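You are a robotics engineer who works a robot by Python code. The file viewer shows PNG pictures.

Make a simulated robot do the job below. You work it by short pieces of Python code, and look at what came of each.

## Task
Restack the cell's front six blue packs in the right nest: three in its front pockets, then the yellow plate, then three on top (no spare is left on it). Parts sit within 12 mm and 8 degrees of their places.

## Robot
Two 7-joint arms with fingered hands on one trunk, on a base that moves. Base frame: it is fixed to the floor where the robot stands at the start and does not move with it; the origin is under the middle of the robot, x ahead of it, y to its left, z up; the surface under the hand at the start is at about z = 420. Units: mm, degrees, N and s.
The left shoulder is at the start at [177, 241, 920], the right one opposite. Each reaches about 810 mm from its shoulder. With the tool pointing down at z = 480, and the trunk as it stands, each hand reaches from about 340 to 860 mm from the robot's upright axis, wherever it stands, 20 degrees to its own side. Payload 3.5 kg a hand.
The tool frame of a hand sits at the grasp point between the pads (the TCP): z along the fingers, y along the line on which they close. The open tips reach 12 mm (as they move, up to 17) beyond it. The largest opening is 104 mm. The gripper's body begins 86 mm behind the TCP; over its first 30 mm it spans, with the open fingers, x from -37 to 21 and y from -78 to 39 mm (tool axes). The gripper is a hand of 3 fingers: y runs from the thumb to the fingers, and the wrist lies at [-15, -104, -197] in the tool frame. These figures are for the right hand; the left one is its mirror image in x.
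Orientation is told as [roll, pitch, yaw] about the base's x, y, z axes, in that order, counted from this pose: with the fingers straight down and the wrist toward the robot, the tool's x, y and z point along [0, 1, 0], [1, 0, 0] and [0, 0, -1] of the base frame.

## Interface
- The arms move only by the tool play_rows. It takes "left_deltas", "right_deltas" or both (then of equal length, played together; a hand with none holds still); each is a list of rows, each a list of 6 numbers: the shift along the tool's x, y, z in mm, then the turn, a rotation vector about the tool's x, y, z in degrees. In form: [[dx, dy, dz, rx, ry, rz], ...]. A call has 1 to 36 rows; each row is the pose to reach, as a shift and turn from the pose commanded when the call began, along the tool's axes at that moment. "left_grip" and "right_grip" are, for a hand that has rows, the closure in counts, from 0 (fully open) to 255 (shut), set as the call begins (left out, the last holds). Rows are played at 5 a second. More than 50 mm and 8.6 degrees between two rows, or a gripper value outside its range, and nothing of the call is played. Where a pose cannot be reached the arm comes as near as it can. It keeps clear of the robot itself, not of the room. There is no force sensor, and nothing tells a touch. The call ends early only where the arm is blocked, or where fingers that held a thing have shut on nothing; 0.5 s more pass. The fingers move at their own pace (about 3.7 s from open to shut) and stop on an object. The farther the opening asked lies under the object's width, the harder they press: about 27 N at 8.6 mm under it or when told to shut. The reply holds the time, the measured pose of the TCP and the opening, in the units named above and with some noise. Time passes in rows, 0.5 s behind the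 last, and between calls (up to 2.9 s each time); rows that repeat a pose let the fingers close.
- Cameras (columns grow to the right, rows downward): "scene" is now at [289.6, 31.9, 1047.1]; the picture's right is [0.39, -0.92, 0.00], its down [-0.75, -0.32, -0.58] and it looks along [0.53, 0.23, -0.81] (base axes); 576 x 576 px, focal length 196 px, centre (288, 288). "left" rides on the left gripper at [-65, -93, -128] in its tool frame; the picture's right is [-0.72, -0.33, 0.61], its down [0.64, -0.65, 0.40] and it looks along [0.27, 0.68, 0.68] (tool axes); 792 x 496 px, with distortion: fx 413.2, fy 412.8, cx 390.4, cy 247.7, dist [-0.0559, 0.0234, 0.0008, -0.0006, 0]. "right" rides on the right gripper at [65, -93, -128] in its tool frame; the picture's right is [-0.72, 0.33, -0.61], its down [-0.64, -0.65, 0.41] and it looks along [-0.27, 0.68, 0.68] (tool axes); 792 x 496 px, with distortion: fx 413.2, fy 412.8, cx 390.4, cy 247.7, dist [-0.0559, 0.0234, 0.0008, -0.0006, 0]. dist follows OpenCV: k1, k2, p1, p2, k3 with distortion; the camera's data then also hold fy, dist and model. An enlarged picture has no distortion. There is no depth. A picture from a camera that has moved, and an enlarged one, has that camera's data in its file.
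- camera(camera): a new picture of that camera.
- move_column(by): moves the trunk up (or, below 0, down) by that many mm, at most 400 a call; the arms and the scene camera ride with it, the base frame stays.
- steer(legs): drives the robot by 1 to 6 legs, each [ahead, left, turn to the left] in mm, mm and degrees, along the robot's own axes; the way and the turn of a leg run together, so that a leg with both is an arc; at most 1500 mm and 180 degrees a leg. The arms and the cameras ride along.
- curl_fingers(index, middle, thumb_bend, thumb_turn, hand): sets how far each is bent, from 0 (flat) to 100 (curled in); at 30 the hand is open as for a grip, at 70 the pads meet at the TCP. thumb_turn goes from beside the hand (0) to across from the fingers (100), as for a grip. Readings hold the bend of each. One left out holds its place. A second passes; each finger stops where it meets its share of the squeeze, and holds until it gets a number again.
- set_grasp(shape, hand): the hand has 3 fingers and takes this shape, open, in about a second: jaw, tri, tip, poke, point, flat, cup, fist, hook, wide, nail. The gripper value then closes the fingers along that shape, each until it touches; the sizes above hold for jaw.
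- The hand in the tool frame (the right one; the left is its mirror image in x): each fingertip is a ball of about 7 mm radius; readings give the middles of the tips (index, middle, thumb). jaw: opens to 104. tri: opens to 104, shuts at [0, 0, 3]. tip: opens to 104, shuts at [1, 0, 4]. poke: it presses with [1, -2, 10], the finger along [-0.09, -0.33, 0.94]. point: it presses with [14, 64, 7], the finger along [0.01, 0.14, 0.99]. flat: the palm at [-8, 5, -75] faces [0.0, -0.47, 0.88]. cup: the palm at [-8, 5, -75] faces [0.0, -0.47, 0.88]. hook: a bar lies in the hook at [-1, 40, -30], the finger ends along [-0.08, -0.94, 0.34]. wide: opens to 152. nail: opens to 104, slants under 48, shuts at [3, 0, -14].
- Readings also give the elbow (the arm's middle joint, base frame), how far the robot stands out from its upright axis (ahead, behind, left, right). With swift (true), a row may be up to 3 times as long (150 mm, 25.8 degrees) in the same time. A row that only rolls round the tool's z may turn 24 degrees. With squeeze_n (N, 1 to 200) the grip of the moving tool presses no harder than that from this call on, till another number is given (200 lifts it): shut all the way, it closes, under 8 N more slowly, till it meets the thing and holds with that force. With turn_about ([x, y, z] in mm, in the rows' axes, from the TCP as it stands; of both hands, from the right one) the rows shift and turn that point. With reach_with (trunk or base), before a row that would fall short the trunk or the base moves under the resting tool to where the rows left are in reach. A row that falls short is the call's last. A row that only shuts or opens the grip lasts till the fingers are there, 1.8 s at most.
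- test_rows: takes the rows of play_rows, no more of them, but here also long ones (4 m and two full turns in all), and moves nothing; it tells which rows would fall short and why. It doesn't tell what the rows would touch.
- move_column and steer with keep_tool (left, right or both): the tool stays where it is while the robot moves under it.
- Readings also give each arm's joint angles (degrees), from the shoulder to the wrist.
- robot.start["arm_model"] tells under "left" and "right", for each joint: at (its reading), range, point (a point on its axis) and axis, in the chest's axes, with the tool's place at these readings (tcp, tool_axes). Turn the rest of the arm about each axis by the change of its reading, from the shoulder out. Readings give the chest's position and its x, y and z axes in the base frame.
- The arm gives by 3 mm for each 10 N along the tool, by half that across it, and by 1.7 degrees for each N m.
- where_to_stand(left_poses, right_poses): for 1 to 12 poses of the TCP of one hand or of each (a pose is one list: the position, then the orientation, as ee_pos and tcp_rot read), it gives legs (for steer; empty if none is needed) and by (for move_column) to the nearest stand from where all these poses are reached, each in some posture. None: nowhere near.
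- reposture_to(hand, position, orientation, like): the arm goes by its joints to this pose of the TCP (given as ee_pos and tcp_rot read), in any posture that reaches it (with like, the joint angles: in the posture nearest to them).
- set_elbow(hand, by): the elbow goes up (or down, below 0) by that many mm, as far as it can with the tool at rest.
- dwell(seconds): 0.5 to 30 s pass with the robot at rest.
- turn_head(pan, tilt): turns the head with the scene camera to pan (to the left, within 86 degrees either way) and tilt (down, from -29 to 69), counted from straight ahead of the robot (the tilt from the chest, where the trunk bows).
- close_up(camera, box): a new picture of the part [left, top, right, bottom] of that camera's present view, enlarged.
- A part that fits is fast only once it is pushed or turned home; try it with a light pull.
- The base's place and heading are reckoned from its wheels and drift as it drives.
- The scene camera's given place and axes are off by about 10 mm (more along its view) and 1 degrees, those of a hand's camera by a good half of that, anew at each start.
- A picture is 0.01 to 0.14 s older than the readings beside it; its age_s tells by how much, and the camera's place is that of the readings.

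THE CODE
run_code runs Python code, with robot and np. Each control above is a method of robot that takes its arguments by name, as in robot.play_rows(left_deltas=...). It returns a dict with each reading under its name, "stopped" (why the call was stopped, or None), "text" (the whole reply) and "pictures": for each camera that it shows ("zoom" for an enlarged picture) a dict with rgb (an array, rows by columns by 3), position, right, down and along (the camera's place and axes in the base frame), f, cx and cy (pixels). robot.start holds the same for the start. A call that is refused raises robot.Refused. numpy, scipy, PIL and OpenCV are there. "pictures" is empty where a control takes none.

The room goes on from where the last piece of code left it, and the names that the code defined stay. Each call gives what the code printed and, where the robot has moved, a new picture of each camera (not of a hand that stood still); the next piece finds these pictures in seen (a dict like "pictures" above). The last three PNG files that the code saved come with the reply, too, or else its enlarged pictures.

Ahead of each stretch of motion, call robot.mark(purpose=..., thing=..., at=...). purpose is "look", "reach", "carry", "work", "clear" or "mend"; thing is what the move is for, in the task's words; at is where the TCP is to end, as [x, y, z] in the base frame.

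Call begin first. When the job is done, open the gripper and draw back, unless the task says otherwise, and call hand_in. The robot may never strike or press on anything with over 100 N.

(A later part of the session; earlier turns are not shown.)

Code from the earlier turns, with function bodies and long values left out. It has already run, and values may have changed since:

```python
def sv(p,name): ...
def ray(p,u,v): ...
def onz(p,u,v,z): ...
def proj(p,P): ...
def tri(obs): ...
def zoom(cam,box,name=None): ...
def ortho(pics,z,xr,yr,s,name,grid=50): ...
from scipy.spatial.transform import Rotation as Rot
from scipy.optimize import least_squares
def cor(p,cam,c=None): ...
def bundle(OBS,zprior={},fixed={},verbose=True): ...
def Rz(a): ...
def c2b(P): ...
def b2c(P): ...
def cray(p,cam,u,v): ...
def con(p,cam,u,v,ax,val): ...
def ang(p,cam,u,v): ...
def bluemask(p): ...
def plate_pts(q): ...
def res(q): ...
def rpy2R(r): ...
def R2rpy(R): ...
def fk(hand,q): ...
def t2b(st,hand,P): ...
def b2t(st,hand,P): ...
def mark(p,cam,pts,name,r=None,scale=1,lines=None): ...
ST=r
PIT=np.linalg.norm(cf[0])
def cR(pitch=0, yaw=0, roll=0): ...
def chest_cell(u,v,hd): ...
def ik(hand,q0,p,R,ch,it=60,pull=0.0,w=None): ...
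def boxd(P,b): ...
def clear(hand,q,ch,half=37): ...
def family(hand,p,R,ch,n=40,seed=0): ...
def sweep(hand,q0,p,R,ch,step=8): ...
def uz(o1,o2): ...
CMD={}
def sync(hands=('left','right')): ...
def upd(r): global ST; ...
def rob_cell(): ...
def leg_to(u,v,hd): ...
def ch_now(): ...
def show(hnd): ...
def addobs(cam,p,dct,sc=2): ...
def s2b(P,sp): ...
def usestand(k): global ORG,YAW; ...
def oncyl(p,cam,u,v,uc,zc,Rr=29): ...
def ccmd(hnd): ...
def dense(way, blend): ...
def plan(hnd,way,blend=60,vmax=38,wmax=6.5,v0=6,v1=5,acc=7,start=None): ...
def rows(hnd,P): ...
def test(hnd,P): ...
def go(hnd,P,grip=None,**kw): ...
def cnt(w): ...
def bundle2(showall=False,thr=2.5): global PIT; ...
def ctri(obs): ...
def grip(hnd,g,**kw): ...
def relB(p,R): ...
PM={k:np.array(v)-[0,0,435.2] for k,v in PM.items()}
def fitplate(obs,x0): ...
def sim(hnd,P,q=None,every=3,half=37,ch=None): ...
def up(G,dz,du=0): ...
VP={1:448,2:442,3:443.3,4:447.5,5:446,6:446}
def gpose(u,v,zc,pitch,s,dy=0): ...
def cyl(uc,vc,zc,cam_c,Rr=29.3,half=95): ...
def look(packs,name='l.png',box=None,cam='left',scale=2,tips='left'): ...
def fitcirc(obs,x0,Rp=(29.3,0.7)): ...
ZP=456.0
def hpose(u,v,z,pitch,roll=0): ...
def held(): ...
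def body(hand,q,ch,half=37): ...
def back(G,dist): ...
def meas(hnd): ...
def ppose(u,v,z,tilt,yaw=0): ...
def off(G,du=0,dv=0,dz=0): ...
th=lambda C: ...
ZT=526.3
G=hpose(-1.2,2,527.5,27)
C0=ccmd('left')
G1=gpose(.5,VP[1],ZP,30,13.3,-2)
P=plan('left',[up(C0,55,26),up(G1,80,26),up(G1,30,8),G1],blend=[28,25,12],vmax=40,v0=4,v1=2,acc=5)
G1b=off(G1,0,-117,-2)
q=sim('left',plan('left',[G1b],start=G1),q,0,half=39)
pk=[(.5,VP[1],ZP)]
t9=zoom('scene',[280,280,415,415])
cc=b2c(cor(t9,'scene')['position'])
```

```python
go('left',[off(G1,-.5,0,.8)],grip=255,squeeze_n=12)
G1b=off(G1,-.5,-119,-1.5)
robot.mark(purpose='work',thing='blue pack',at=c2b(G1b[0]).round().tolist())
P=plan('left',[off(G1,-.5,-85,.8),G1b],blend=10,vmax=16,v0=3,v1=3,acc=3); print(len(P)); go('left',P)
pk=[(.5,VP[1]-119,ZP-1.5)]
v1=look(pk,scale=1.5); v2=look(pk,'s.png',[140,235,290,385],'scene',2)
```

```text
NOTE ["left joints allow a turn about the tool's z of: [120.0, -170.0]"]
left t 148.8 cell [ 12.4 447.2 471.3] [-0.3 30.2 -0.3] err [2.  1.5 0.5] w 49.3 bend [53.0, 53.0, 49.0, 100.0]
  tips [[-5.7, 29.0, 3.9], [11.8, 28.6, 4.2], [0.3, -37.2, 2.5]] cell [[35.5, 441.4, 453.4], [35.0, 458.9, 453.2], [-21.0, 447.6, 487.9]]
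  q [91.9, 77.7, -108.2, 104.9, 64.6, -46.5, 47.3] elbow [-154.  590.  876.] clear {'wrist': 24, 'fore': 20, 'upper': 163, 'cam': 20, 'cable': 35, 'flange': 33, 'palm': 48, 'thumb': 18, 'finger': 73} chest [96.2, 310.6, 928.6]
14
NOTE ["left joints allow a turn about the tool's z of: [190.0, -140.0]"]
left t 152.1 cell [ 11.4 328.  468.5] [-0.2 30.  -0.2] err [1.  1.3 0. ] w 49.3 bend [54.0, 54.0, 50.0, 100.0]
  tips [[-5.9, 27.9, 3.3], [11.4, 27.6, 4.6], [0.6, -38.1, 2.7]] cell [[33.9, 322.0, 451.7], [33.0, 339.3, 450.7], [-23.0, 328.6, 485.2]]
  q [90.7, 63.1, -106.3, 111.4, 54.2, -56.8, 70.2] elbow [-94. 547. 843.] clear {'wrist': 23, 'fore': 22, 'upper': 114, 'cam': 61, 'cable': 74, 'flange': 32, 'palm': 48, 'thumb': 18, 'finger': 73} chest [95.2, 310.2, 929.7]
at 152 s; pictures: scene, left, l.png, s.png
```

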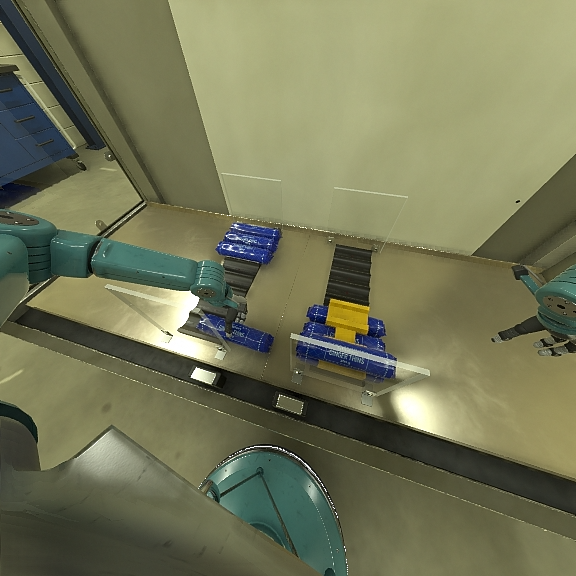

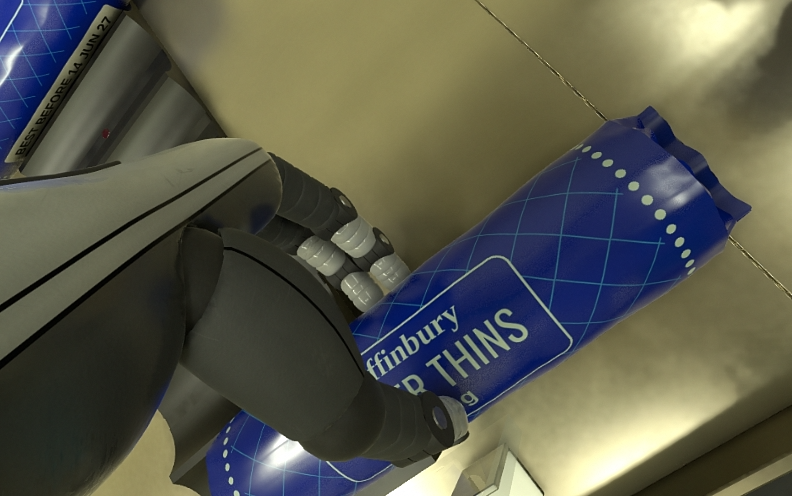

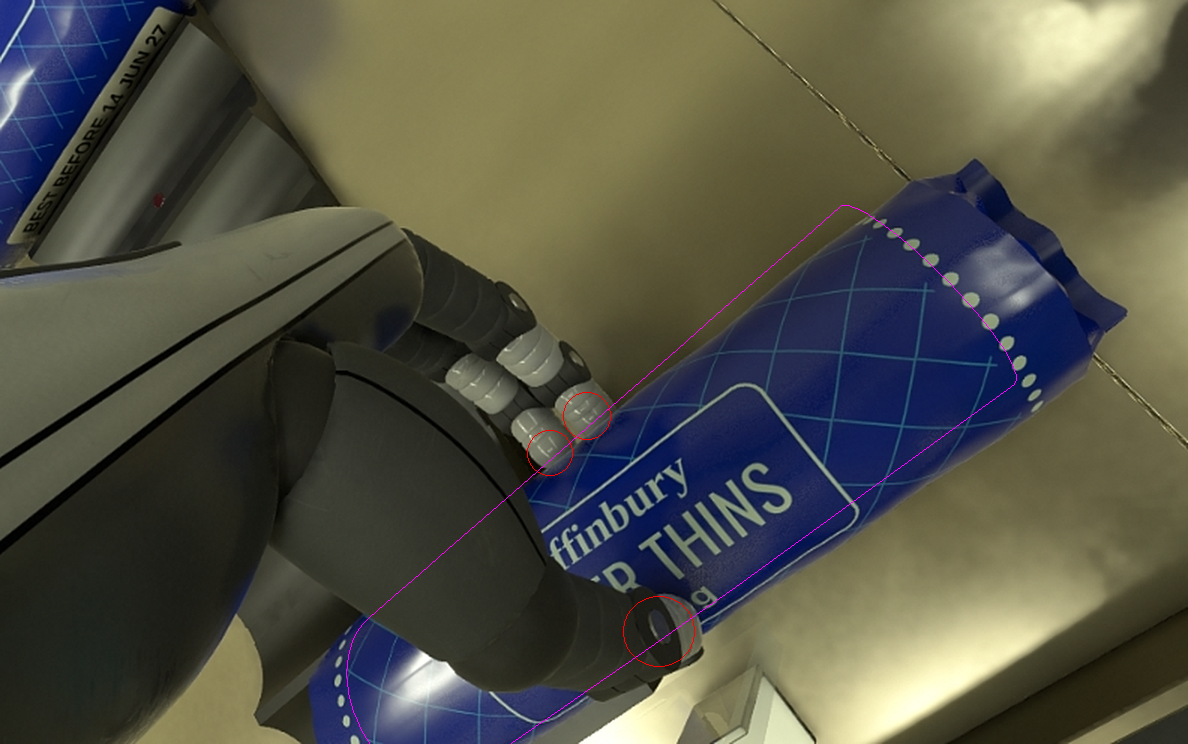

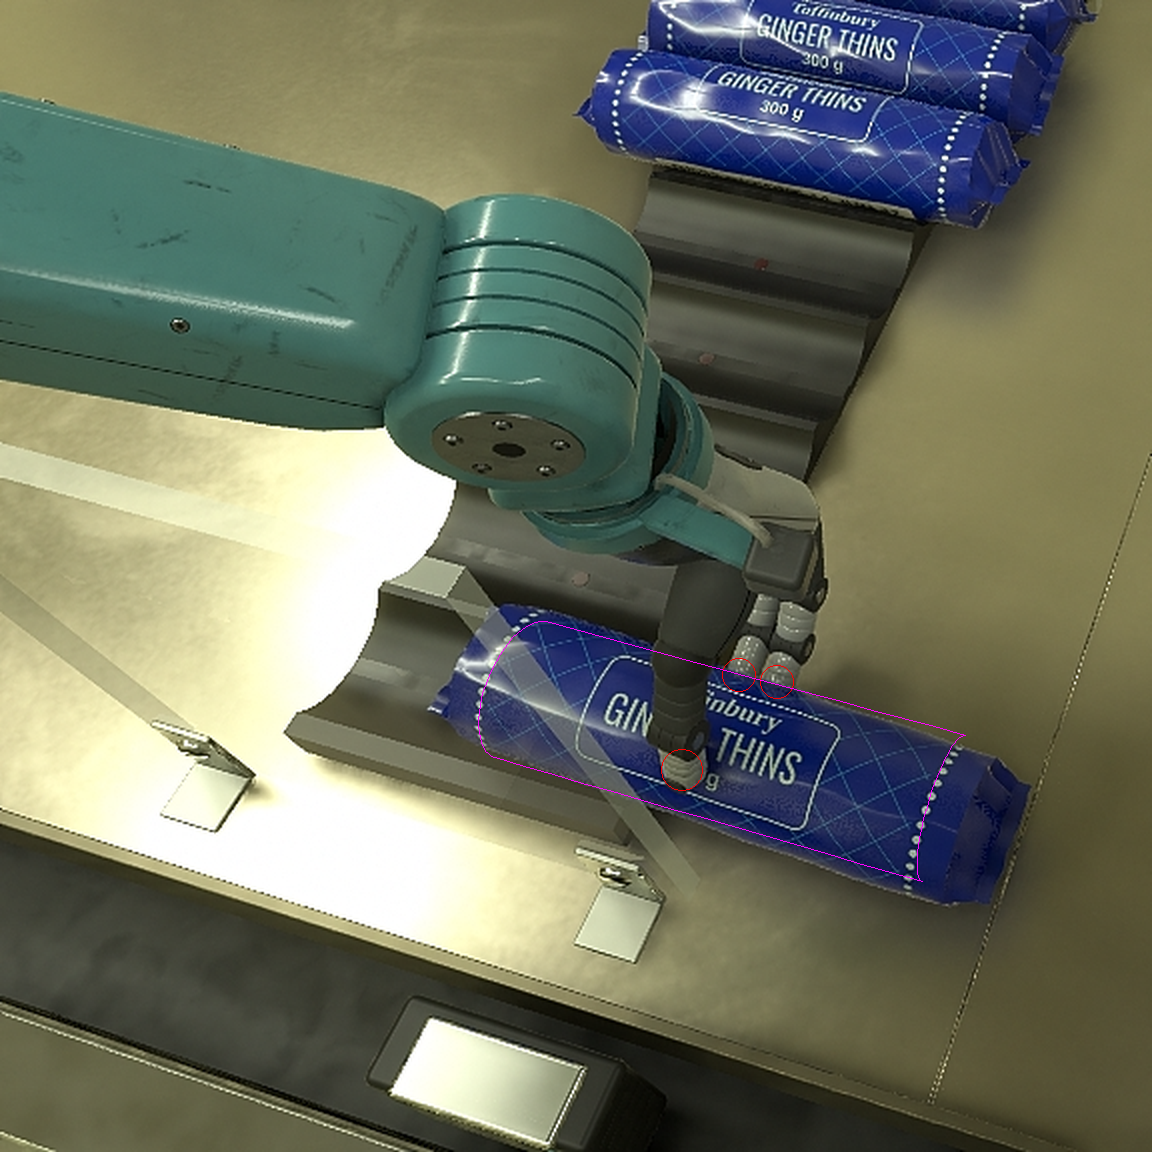

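```python
G=gpose(-1,328.3,454.8,30,6,-3); print(G[0])
robot.mark(purpose='reach',thing='blue pack',at=c2b(G[0]).round().tolist())
P=plan('left',[G],vmax=3,v0=.6,v1=2,acc=.7); print(len(P)); sim('left',P,every=0,half=43); go('left',P,grip=95)
go('left',[G],grip=255,squeeze_n=18)
INH=b2t(ST,'left',c2b([-.5,328,455])); print(INH)
robot.mark(purpose='carry',thing='blue pack',at=c2b(hpose(PIT,0,ZT,25)[0]).round().tolist())
P=plan('left',[up(G,24,5)],vmax=9,v0=3,v1=7,acc=3); print(len(P)); go('left',P)
pk=[tuple(held())]
v1=look(pk,scale=1.5); v2=look(pk,'s.png',[160,245,290,375],'scene',1.5)
```

```text
[  6.59807621 327.         461.96025404]
6
5 [  7. 327. 462.] [  90.   63. -107.  111.   53.  -56.   71.] elb [-97. 545. 841.] er 0.0 thumb 4
   min clearance {'wrist': 17, 'fore': 15, 'cam': 59, 'flange': 28, 'palm': 43, 'thumb': 4}
NOTE ["left joints allow a turn about the tool's z of: [190.0, -140.0]"]
left t 154.7 cell [  7.3 327.1 461.8] [-0.3 30.  -0.4] err [ 0.7  0.1 -0.2] w 66.7 bend [45.0, 45.0, 43.0, 99.0]
  tips [[-4.9, 39.7, 3.4], [10.3, 39.5, 4.1], [-0.2, -43.2, 3.2]] cell [[39.9, 321.9, 439.0], [39.5, 337.1, 438.5], [-31.7, 327.1, 480.6]]
  q [89.6, 62.9, -106.5, 111.2, 53.1, -56.1, 71.0] elbow [-98. 547. 840.] clear {'wrist': 17, 'fore': 15, 'upper': 111, 'cam': 59, 'cable': 72, 'flange': 28, 'palm': 43, 'thumb': 6, 'finger': 75} chest [95.3, 310.2, 929.7]
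NOTE ["left joints allow a turn about the tool's z of: [190.0, -140.0]"]
left t 156.3 cell [  7.7 326.9 461.9] [-0.3 30.1 -0.3] err [ 1.1 -0.1 -0.1] w 53.8 bend [54.0, 53.0, 47.0, 100.0]
  tips [[-5.5, 28.3, 3.7], [10.4, 28.6, 3.2], [-0.2, -41.6, 3.6]] cell [[30.3, 321.3, 444.5], [30.8, 337.2, 444.7], [-30.1, 326.9, 479.6]]
  q [89.6, 62.9, -106.4, 111.3, 53.0, -56.1, 71.1] elbow [-98. 547. 840.] clear {'wrist': 18, 'fore': 16, 'upper': 111, 'cam': 59, 'cable': 73, 'flange': 28, 'palm': 44, 'thumb': 12, 'finger': 70} chest [95.4, 310.2, 929.7]
[ 1.08161389 -3.59750268 10.05535639]
5
NOTE ["left joints allow a turn about the tool's z of: [190.0, -130.0]"]
left t 157.6 cell [ 11.6 326.4 485.9] [-0.3 29.9 -0.4] err [ 0.  -0.6 -0.1] w 52.2 bend [53.0, 53.0, 48.0, 100.0]
  tips [[-5.8, 29.1, 4.1], [10.7, 30.6, 4.1], [0.2, -41.0, 3.0]] cell [[34.8, 320.4, 467.9], [36.1, 336.9, 467.0], [-25.4, 326.8, 503.7]]
  q [91.9, 64.8, -104.9, 114.1, 55.4, -59.0, 69.7] elbow [-102.  551.  851.] clear {'wrist': 28, 'fore': 31, 'upper': 122, 'cam': 61, 'cable': 75, 'flange': 33, 'palm': 48, 'thumb': 18, 'finger': 74} chest [95.6, 310.3, 929.6]
at 158 s; pictures: scene, left, l.png, s.png
```

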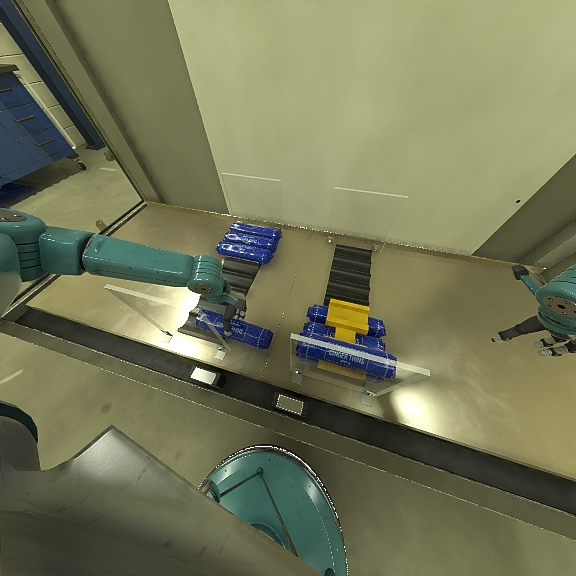

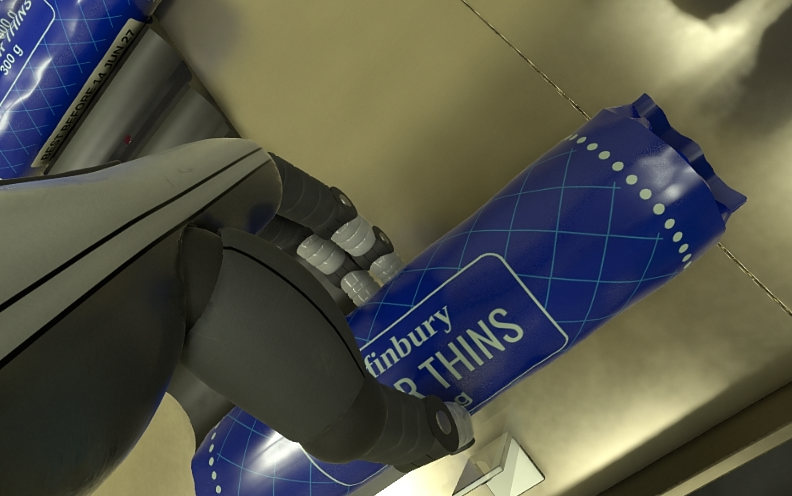

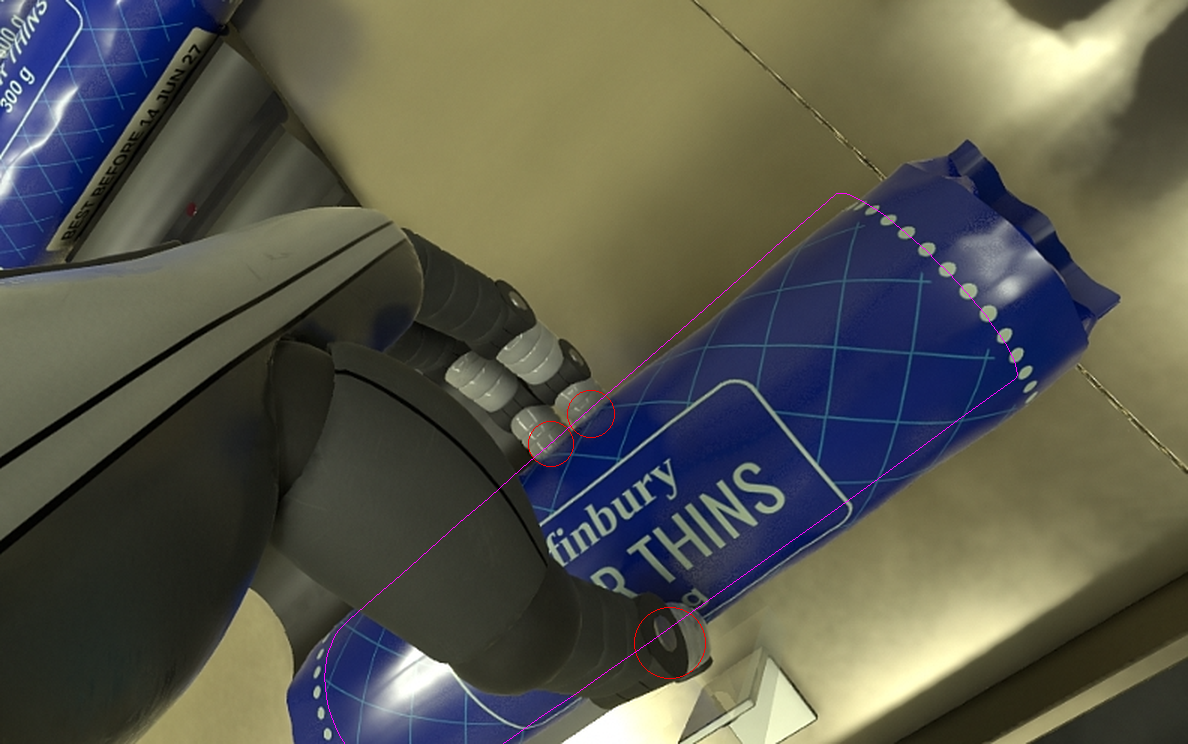

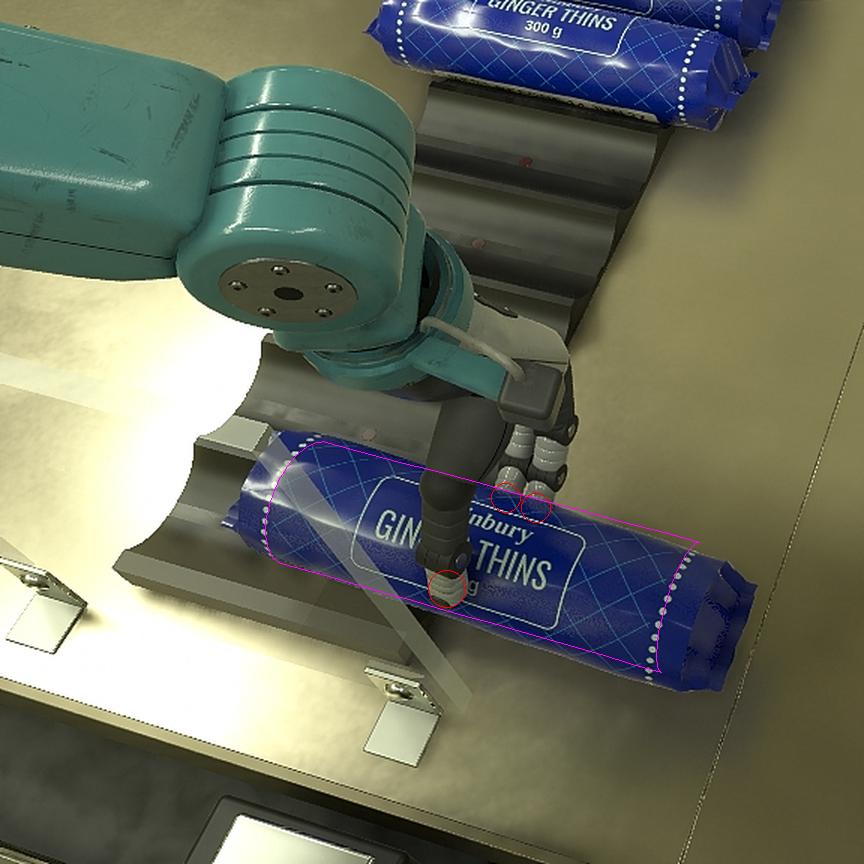

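```python
def fitpack(obs,x0):
    an=np.linspace(0,2*np.pi,720,endpoint=False)
    def rs(x):
        R=Rot.from_euler('xyz',[x[3],0,x[4]],degrees=True).as_matrix(); r=[]
        for p,cam,sc,side,pts in obs:
            ring=np.stack([29.3*np.cos(an),np.full_like(an,94.5*side),29.3*np.sin(an)],1)@R.T+x[:3]; uv=proj(cor(p,cam),c2b(ring))
            for q_ in pts:
                q_=(np.array(q_)+.5)/sc-.5; i=np.argmin(((uv-q_)**2).sum(1)); t=uv[(i+1)%720]-uv[i-1]; t/=np.linalg.norm(t); w=q_-uv[i]; r.append((w[0]*t[1]-w[1]*t[0])/p['f']/.001)
        return r
    s=least_squares(rs,list(x0)+[0,0]); print('pack',s.x.round(1),'rms',np.sqrt(np.mean(s.fun**2)).round(2)); return s.x
oL=[(v1,'left',1.5,-1,[(858,207),(872,210),(906,232),(947,269),(988,313),(1016,355),(1031,387)]),(v1,'left',1.5,1,[(321,655),(317,692),(328,733)])]
oS=[(v2,'scene',1.5,-1,[(686,556),(669,586),(656,624),(650,660),(649,676)]),(v2,'scene',1.5,1,[(307,438),(285,459),(267,497),(264,522),(268,546)])]
fitpack(oL,held()); x=fitpack(oL+oS,held()); print(held())
pt,Rt=meas('left'); INH=Rt.T@(x[:3]-pt); AXH=Rt.T@Rot.from_euler('xyz',[x[3],0,x[4]],degrees=True).apply([0,1,0]); print(INH,AXH)
```

```text
pack [  1.2 327.3 480.9   1.4  -1.7] rms 0.68
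pack [  1.2 327.5 481.6   0.7  -1.9] rms 1.43
[  3.49393188 327.49871647 478.97156522]
[ 1.07460851 -6.87374003  8.87084637] [ 0.99945684  0.0164547  -0.02855281]
at 158 s; pictures: none, as the robot has not moved
```

```python
INH=np.array([1,-6.5,9.2]); AXH=Rt.T@Rot.from_euler('xyz',[1.1,0,-1.8],degrees=True).apply([0,1,0])
def hpose(u,v,z,pitch):
    R=cR(pitch); ax=R@AXH; R=Rot.from_rotvec(np.cross(ax,[0,1,0])).as_matrix()@R; return np.array([u,v,z],float)-R@INH,R
P=plan('left',[hpose(72,280,549,27),hpose(72,1.5,549,26),hpose(PIT+1,1.5,540,26)],blend=[40,6],vmax=32,v0=7,v1=3,acc=5); print(len(P)); q=sim('left',P,every=0,half=41)
print([(p+R@INH).round().tolist() for p,R in P])
go('left',P)
pk=[tuple(held()),(-.7,0,ZT)]; print(pk)
v1=look(pk,scale=1.5); v2=look(pk,'s.png',[275,265,415,405],'scene',1.5)
```

```text
20
19 [ 78.   1. 545.] [ 99.   9. -97.  82.  63. -77.  88.] elb [ 13. 289. 830.] er 0.0 thumb 76
   min clearance {'wrist': 32, 'fore': 36, 'flange': 36, 'palm': 52, 'thumb': 15}
[[5.0, 325.0, 485.0], [12.0, 321.0, 491.0], [22.0, 314.0, 501.0], [35.0, 305.0, 513.0], [51.0, 294.0, 529.0], [66.0, 274.0, 543.0], [72.0, 244.0, 549.0], [72.0, 213.0, 549.0], [72.0, 182.0, 549.0], [72.0, 151.0, 549.0], [72.0, 122.0, 549.0], [72.0, 96.0, 549.0], [72.0, 74.0, 549.0], [72.0, 54.0, 549.0], [72.0, 37.0, 549.0], [72.0, 22.0, 549.0], [72.0, 11.0, 549.0], [71.0, 3.0, 548.0], [69.0, 2.0, 543.0], [68.0, 2.0, 540.0]]
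NOTE ["left joints allow a turn about the tool's z of: [110.0, -60.0]"]
left t 161.9 cell [ 78.3   0.4 544.3] [-1.7 26.1  0.5] err [ 0.5 -0.5 -1.1] w 53.4 bend [53.0, 53.0, 47.0, 100.0]
  tips [[-5.8, 29.1, 4.1], [10.7, 30.6, 4.1], [1.2, -41.0, 3.1]] cell [[102.7, -5.3, 528.0], [103.7, 11.2, 526.9], [40.1, 1.2, 559.5]]
  q [99.3, 8.8, -96.7, 81.5, 63.4, -76.4, 87.7] elbow [ 17. 289. 827.] clear {'wrist': 102, 'fore': 106, 'upper': 110, 'cam': 83, 'cable': 112, 'flange': 90, 'palm': 107, 'thumb': 82, 'finger': 143} chest [95.7, 310.2, 929.6]
[(np.float64(68.38457859890971), np.float64(1.0537852100047316), np.float64(538.8747461731081)), (-0.7, 0, 526.3)]
at 162 s; pictures: scene, left, l.png, s.png
```

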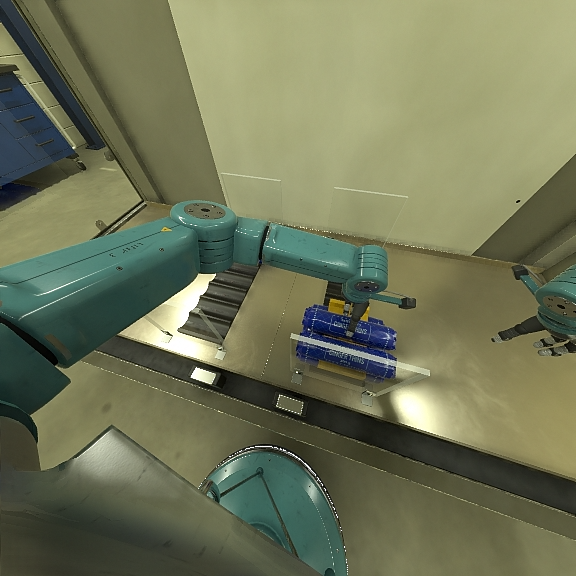

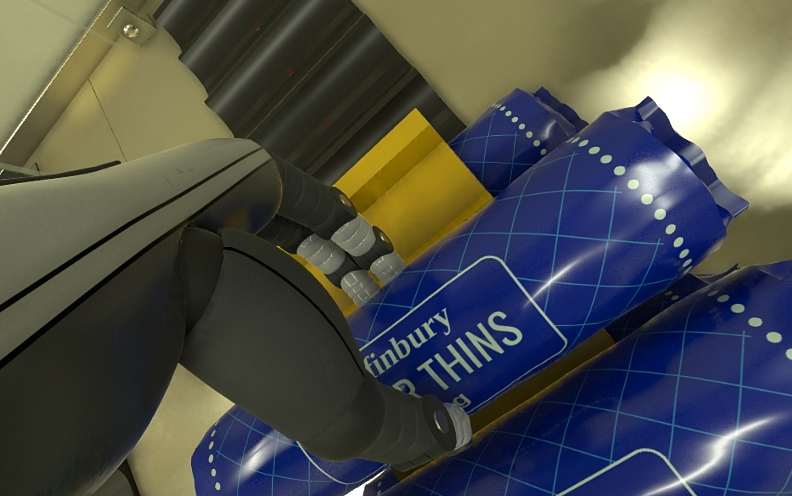

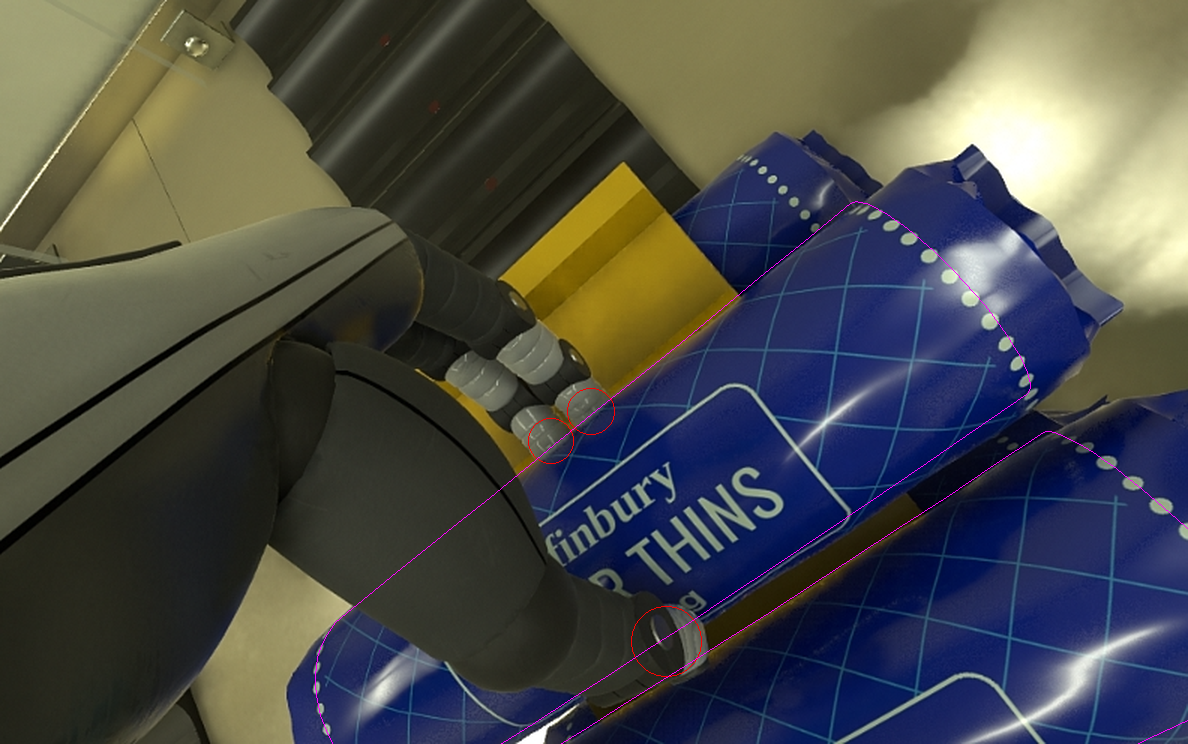

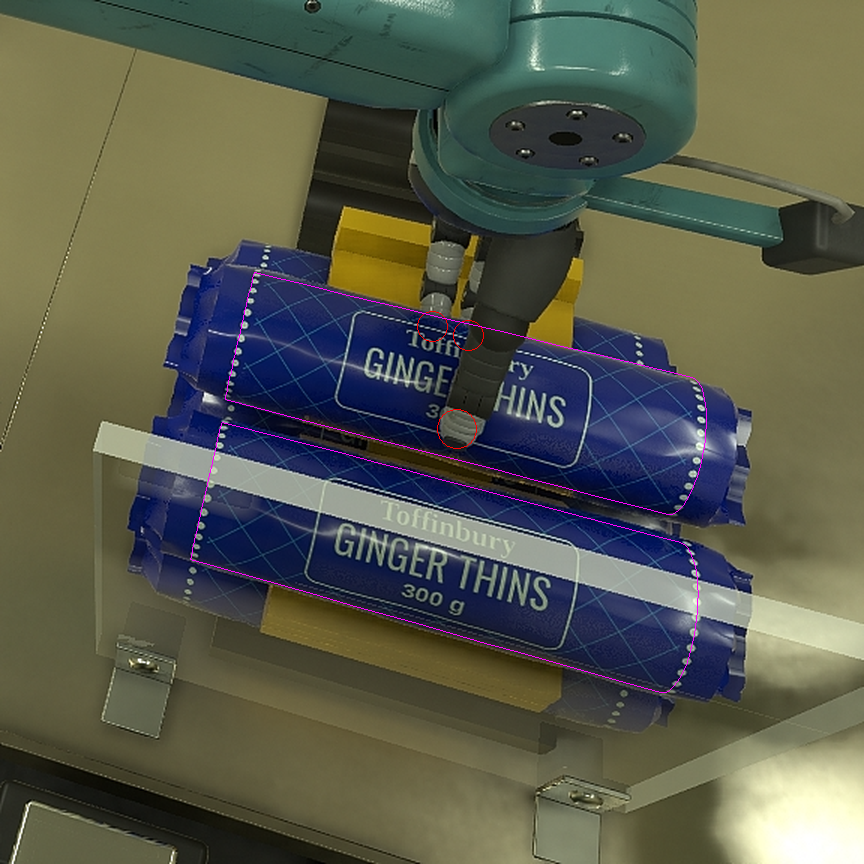

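```python
G=hpose(PIT-.2,1.7,528.3,26)
P=plan('left',[G],vmax=5,v0=4,v1=2,acc=3); print(len(P)); go('left',P)
assert np.linalg.norm(np.array(ST['left_ee_pos'])-CMD['left'][0])<4.5
robot.mark(purpose='clear',thing='blue pack',at=c2b(G[0]+[22,0,55]).round().tolist())
go('left',[up(G,1.2,0)],grip=95)
pk=[(-.7,0,ZT),(PIT-.7,0,ZT)]
v1=look(pk,scale=1.2); v2=look(pk,'s.png',[275,265,415,405],'scene',1.5)
v3=look([(5*PIT+1,VP[6],ZP+.5),(6*PIT+1,446,ZP+.5),(7*PIT+1,446,ZP+.5)],'s2.png',[205,205,295,295],'scene',1.5,tips=None)
C0=ccmd('left')
for pt_ in (-14,-18):
    G6=gpose(5*PIT+.7,VP[6],ZP,pt_,9,0)
    P=plan('left',[up(C0,52,22),(up(G6,75,-30)[0]+[0,-60,0],cR(pt_+6)),up(G6,45,-4),G6],blend=[28,35,15],vmax=40,v0=4,v1=2,acc=5); print(len(P)); q=sim('left',P,every=4,half=41); test('left',P)
```

```text
4
NOTE ["left joints allow a turn about the tool's z of: [110.0, -60.0]"]
left t 163.0 cell [ 77.5   0.1 535.5] [-1.8 26.1  0.4] err [ 1.  -1.   1.8] w 53.4 bend [54.0, 53.0, 47.0, 100.0]
  tips [[-5.8, 29.1, 4.1], [10.7, 30.6, 4.1], [1.2, -41.0, 3.1]] cell [[102.0, -5.6, 519.2], [103.0, 10.9, 518.1], [39.3, 0.9, 550.7]]
  q [98.1, 8.4, -97.1, 80.5, 62.5, -75.4, 87.5] elbow [ 12. 284. 822.] clear {'wrist': 94, 'fore': 98, 'upper': 104, 'cam': 78, 'cable': 105, 'flange': 87, 'palm': 105, 'thumb': 81, 'finger': 141} chest [95.3, 310.3, 929.8]
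NOTE ["left joints allow a turn about the tool's z of: [110.0, -60.0]"]
left t 164.1 cell [ 75.9   1.3 534.2] [-1.8 26.1  0.4] err [-0.7  0.2 -0.7] w 59.9 bend [52.0, 51.0, 44.0, 100.0]
  tips [[-5.6, 30.8, 3.9], [10.5, 31.7, 3.7], [1.2, -44.8, 2.9]] cell [[101.9, -4.2, 517.3], [102.5, 11.9, 516.6], [34.3, 2.1, 551.3]]
  q [98.1, 8.5, -97.1, 80.6, 62.5, -75.5, 87.5] elbow [ 12. 285. 823.] clear {'wrist': 94, 'fore': 98, 'upper': 104, 'cam': 78, 'cable': 105, 'flange': 87, 'palm': 105, 'thumb': 78, 'finger': 144} chest [95.5, 310.3, 929.7]
25
0 [ 78.   1. 539.] [ 99.   9. -97.  81.  63. -76.  87.] elb [ 12. 288. 826.] er 0.0 thumb 76
4 [110.  23. 584.] [104.  13. -94.  83.  66. -79.  84.] elb [ 20. 308. 853.] er 0.0 thumb 108
8 [176. 147. 570.] [104.  32. -98.  93.  54. -69.  80.] elb [  5. 410. 859.] er 0.0 upper 130
12 [250. 284. 555.] [ 101.   48. -100.   89.   43.  -51.   72.] elb [-34. 486. 859.] er 0.0 fore 117
16 [306. 391. 538.] [  97.   53. -100.   73.   37.  -29.   67.] elb [-54. 507. 848.] er 0.0 fore 97
20 [329. 442. 496.] [ 89.  48. -97.  54.  31. -13.  70.] elb [-52. 489. 815.] er 0.0 fore 64
24 [332. 442. 469.] [ 85.  43. -97.  44.  30.  -8.  70.] elb [-46. 467. 796.] er 0.0 fore 49
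   min clearance {'fore': 49}
every row is in reach
left fingertips at the last pose, as now bent (base frame): [[754.0, 738.0, 474.0], [753.0, 755.0, 474.0], [675.0, 736.0, 455.0]]
25
0 [ 78.   1. 539.] [ 99.   9. -97.  81.  63. -76.  87.] elb [ 12. 288. 826.] er 0.0 thumb 76
4 [110.  23. 584.] [104.  13. -94.  83.  65. -79.  84.] elb [ 20. 309. 853.] er 0.0 thumb 107
8 [176. 147. 570.] [104.  33. -99.  94.  52. -69.  81.] elb [  5. 412. 859.] er 0.0 upper 130
12 [249. 284. 555.] [ 101.   49. -101.   91.   37.  -50.   77.] elb [-37. 490. 858.] er 0.0 fore 111
16 [305. 391. 537.] [  95.   54. -100.   76.   25.  -29.   78.] elb [-60. 513. 844.] er 0.0 fore 88
20 [329. 442. 496.] [ 84.  50. -91.  56.  10. -14.  86.] elb [-63. 495. 804.] er 0.0 fore 49
24 [331. 442. 468.] [ 79.  45. -86.  47.   5. -10.  87.] elb [-60. 475. 781.] er 0.0 fore 31
   min clearance {'fore': 31, 'upper': 46}
every row is in reach
left fingertips at the last pose, as now bent (base frame): [[753.0, 738.0, 477.0], [751.0, 755.0, 477.0], [676.0, 736.0, 452.0]]
at 165 s; pictures: scene, left, l.png, s.png, s2.png
```

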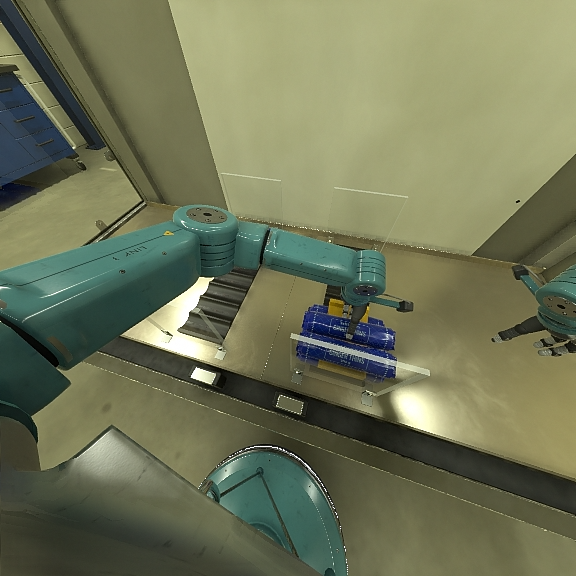

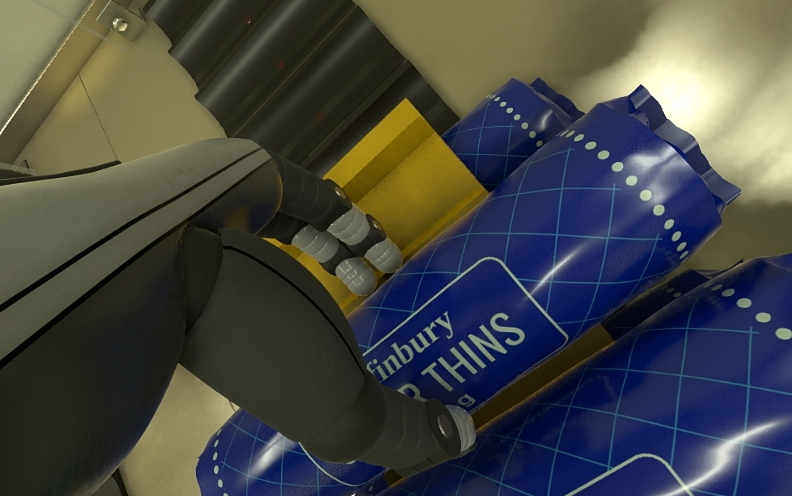

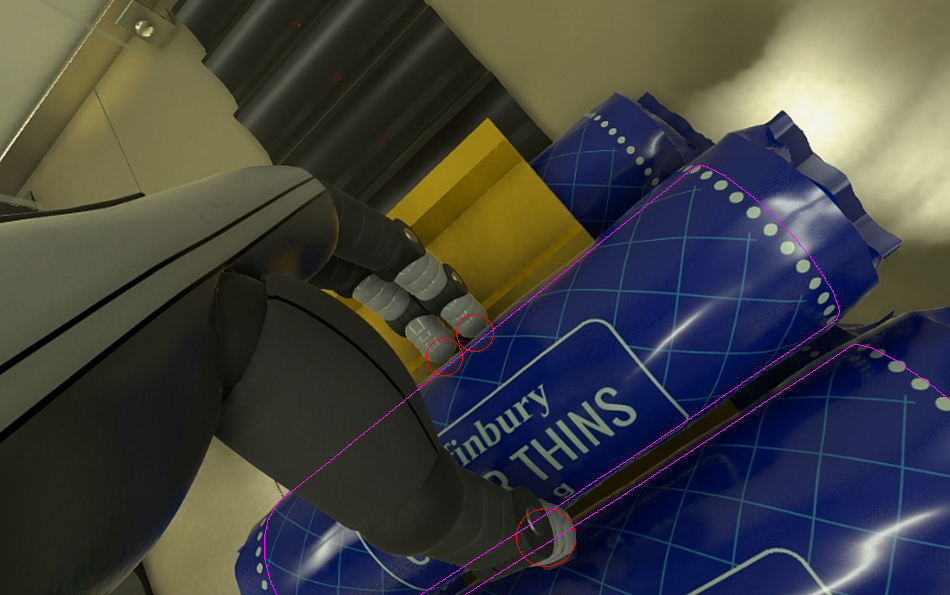

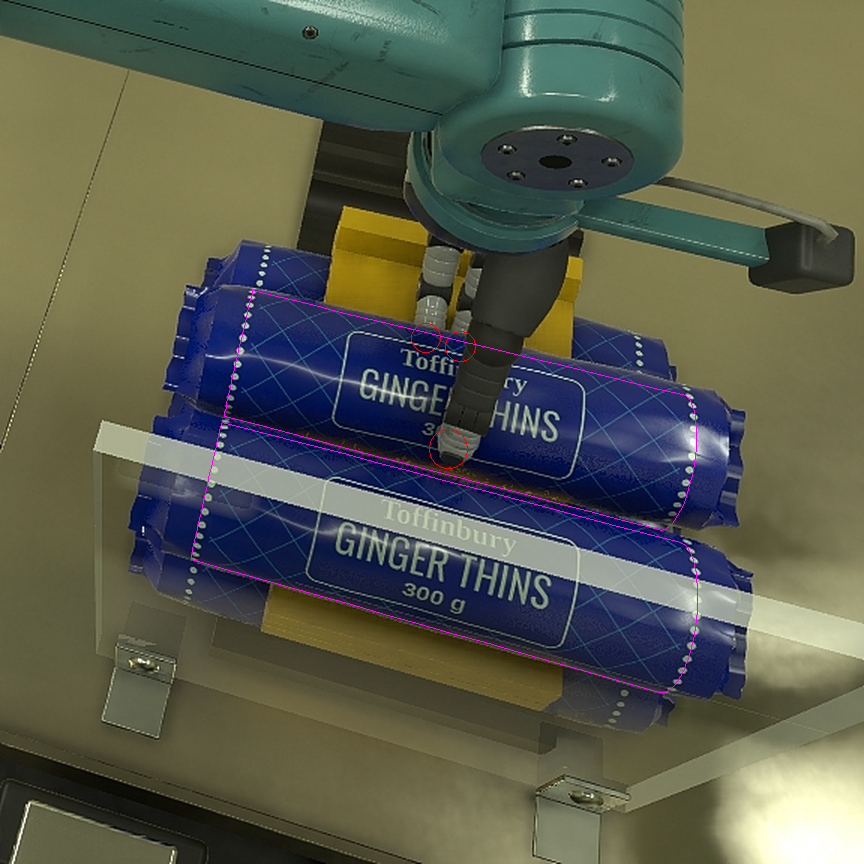

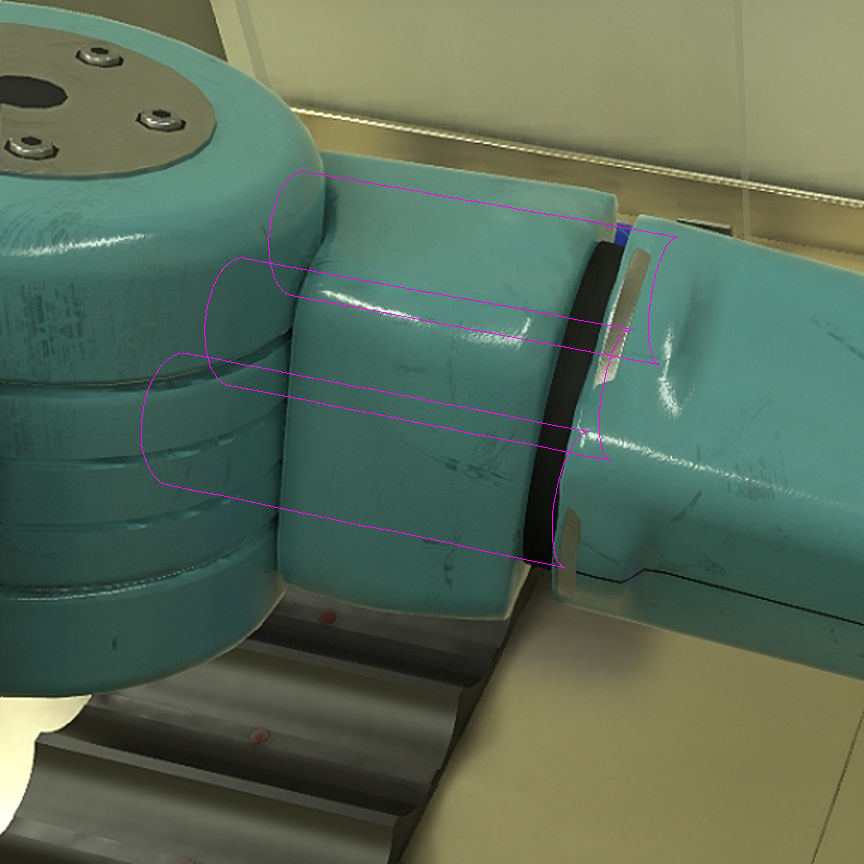

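```python
G6=gpose(5*PIT+.7,VP[6],ZP,-17,7.3,1.5)
robot.mark(purpose='reach',thing='blue pack',at=c2b(G6[0]).round().tolist())
P=plan('left',[up(C0,52,22),(up(G6,78,-30)[0]+[0,-60,0],cR(-11)),up(G6,42,-3)],blend=[28,35],vmax=40,v0=4,v1=8,acc=5); print(len(P))
go('left',P,grip=93)
pk=[(5*PIT+.7,VP[6],ZP+.5),(6*PIT+.7,446,ZP+.5)]
v1=look(pk,scale=1.5); v2=look(pk,'s.png',[205,200,295,290],'scene',1.5)
P=plan('left',[G6],vmax=11,v0=8,v1=2,acc=4); sim('left',P,every=0)
```

```text
23
NOTE ["left joints allow a turn about the tool's z of: [40.0, -90.0]"]
left t 170.2 cell [328.2 442.8 507.9] [ -0.1 -17.    0. ] err [ 0.9  1.1 -0.5] w 63.7 bend [45.0, 45.0, 47.0, 99.0]
  tips [[-6.2, 38.9, 5.2], [11.2, 40.2, 4.8], [-0.4, -40.4, 3.4]] cell [[367.0, 436.6, 514.3], [368.1, 454.0, 515.0], [290.6, 442.4, 492.8]]
  q [85.6, 51.6, -91.5, 59.6, 17.7, -15.6, 78.5] elbow [-65. 506. 815.] clear {'wrist': 173, 'fore': 58, 'upper': 78, 'cam': 211, 'cable': 205, 'flange': 227, 'palm': 174, 'thumb': 213, 'finger': 133} chest [95.6, 310.2, 929.5]
6 [330. 442. 466.] [ 80.  44. -86.  46.  12.  -9.  80.] elb [-58. 473. 782.] er 0.0 fore 32
   min clearance {'fore': 32, 'upper': 46}
at 170 s; pictures: scene, left, l.png, s.png
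```

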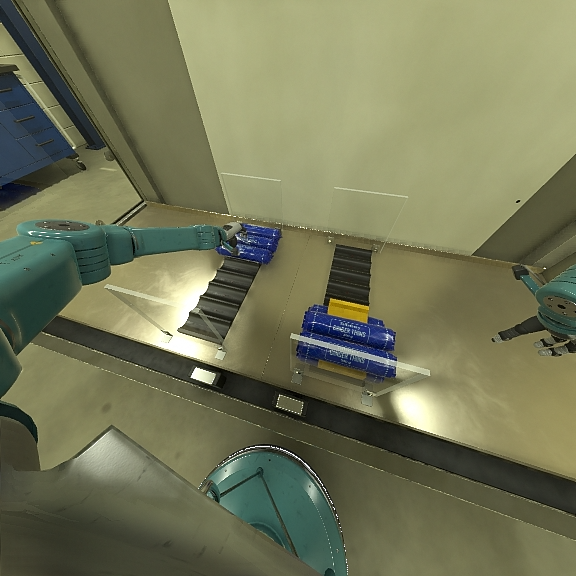

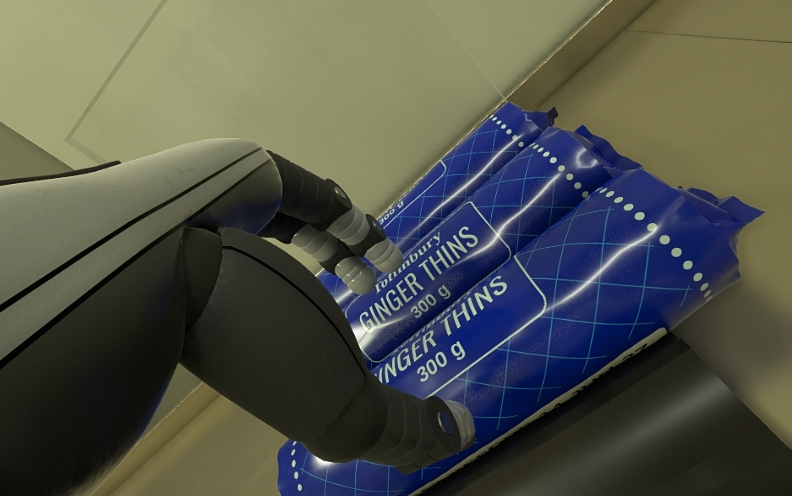

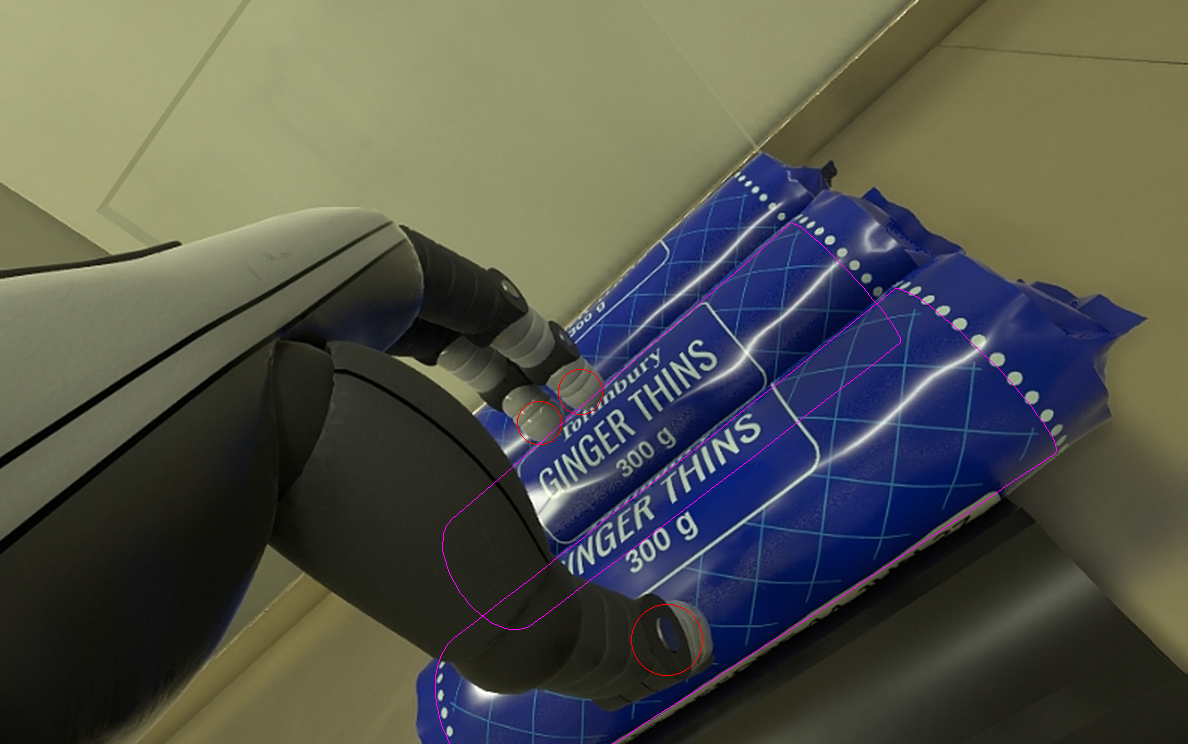

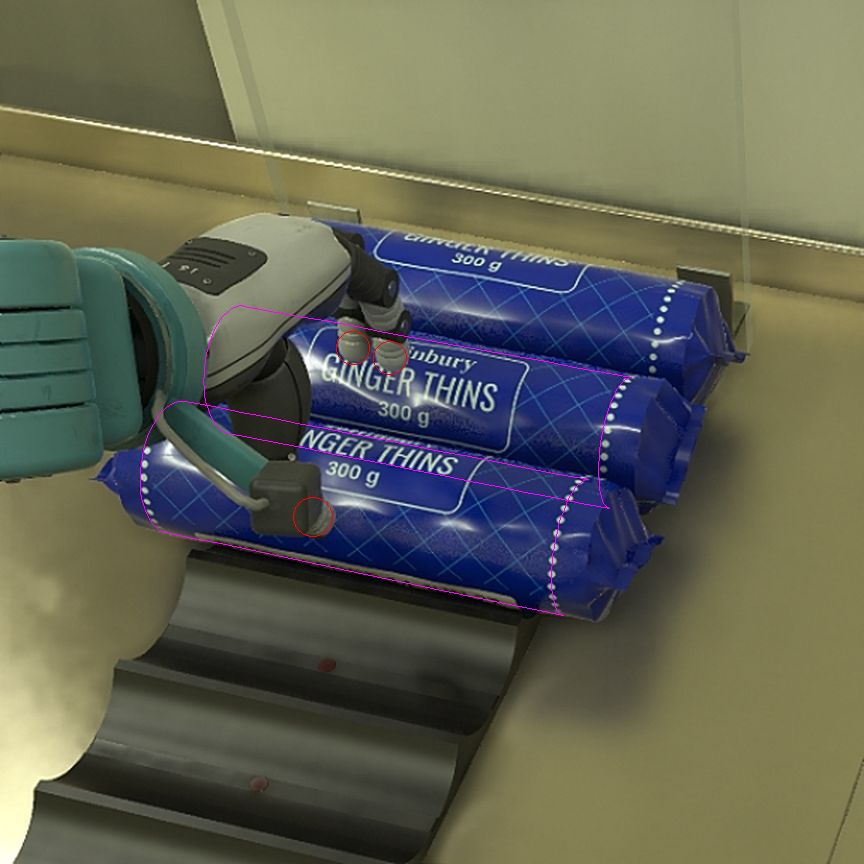

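```python
G6=off(G6,0,-1.5,0)
P=plan('left',[G6],vmax=11,v0=8,v1=2,acc=4); go('left',P)
assert np.linalg.norm(np.array(ST['left_ee_pos'])-CMD['left'][0])<5
go('left',[G6],grip=255,squeeze_n=18)
INH=b2t(ST,'left',c2b([5*PIT+.7,442,ZP+.5])); print(INH); AXH=np.array([1,0,0.])
robot.mark(purpose='carry',thing='blue pack',at=c2b(hpose(2*PIT,0,ZT,23)[0]).round().tolist())
P=plan('left',[up(G6,24,-3)],vmax=9,v0=3,v1=7,acc=3); print(len(P)); go('left',P)
pk=[tuple(held()),(6*PIT+.7,443,ZP+.5)]
v1=look(pk,scale=1.5); v2=look(pk,'s.png',[205,200,295,290],'scene',1.5)
```

```text
NOTE ["left joints allow a turn about the tool's z of: [20.0, -70.0]"]
left t 172.0 cell [330.8 440.6 467.7] [ -0.1 -17.    0. ] err [0.5 0.4 1.3] w 64.2 bend [45.0, 45.0, 47.0, 99.0]
  tips [[-5.7, 39.5, 4.2], [11.2, 40.2, 4.8], [-0.4, -40.4, 3.4]] cell [[369.8, 435.0, 475.2], [370.7, 451.9, 474.8], [293.2, 440.2, 452.6]]
  q [79.2, 44.2, -85.5, 46.7, 12.2, -9.7, 79.7] elbow [-58. 472. 779.] clear {'wrist': 176, 'fore': 31, 'upper': 45, 'cam': 214, 'cable': 209, 'flange': 230, 'palm': 171, 'thumb': 210, 'finger': 129} chest [95.6, 310.2, 929.4]
NOTE ["left joints allow a turn about the tool's z of: [20.0, -70.0]"]
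left t 173.1 cell [331.7 440.5 466.3] [ -0.1 -17.    0.2] err [ 1.4  0.3 -0.1] w 55.1 bend [48.0, 48.0, 50.0, 100.0]
  tips [[-6.1, 33.8, 3.8], [10.6, 36.3, 4.7], [0.3, -35.3, 3.2]] cell [[365.2, 434.5, 472.6], [367.8, 451.2, 472.4], [298.9, 440.6, 452.9]]
  q [79.4, 44.2, -85.8, 46.8, 12.5, -9.8, 79.6] elbow [-59. 474. 780.] clear {'wrist': 177, 'fore': 32, 'upper': 46, 'cam': 214, 'cable': 209, 'flange': 231, 'palm': 171, 'thumb': 206, 'finger': 133} chest [95.5, 310.2, 929.5]
[ 1.55027543  0.35778416 10.35447484]
5
NOTE ["left joints allow a turn about the tool's z of: [40.0, -80.0]"]
left t 174.6 cell [327.4 440.4 489. ] [ -0.1 -17.    0.2] err [ 0.   0.2 -1.4] w 54.0 bend [49.0, 48.0, 49.0, 100.0]
  tips [[-4.8, 35.1, 4.2], [11.8, 34.5, 4.4], [-0.7, -35.7, 3.4]] cell [[362.2, 435.7, 495.3], [361.6, 452.3, 494.9], [294.2, 439.6, 475.3]]
  q [83.4, 48.9, -90.7, 55.4, 13.2, -13.8, 82.5] elbow [-60. 489. 802.] clear {'wrist': 175, 'fore': 48, 'upper': 66, 'cam': 212, 'cable': 207, 'flange': 228, 'palm': 173, 'thumb': 208, 'finger': 136} chest [96.9, 310.9, 929.9]
at 175 s; pictures: scene, left, l.png, s.png
```

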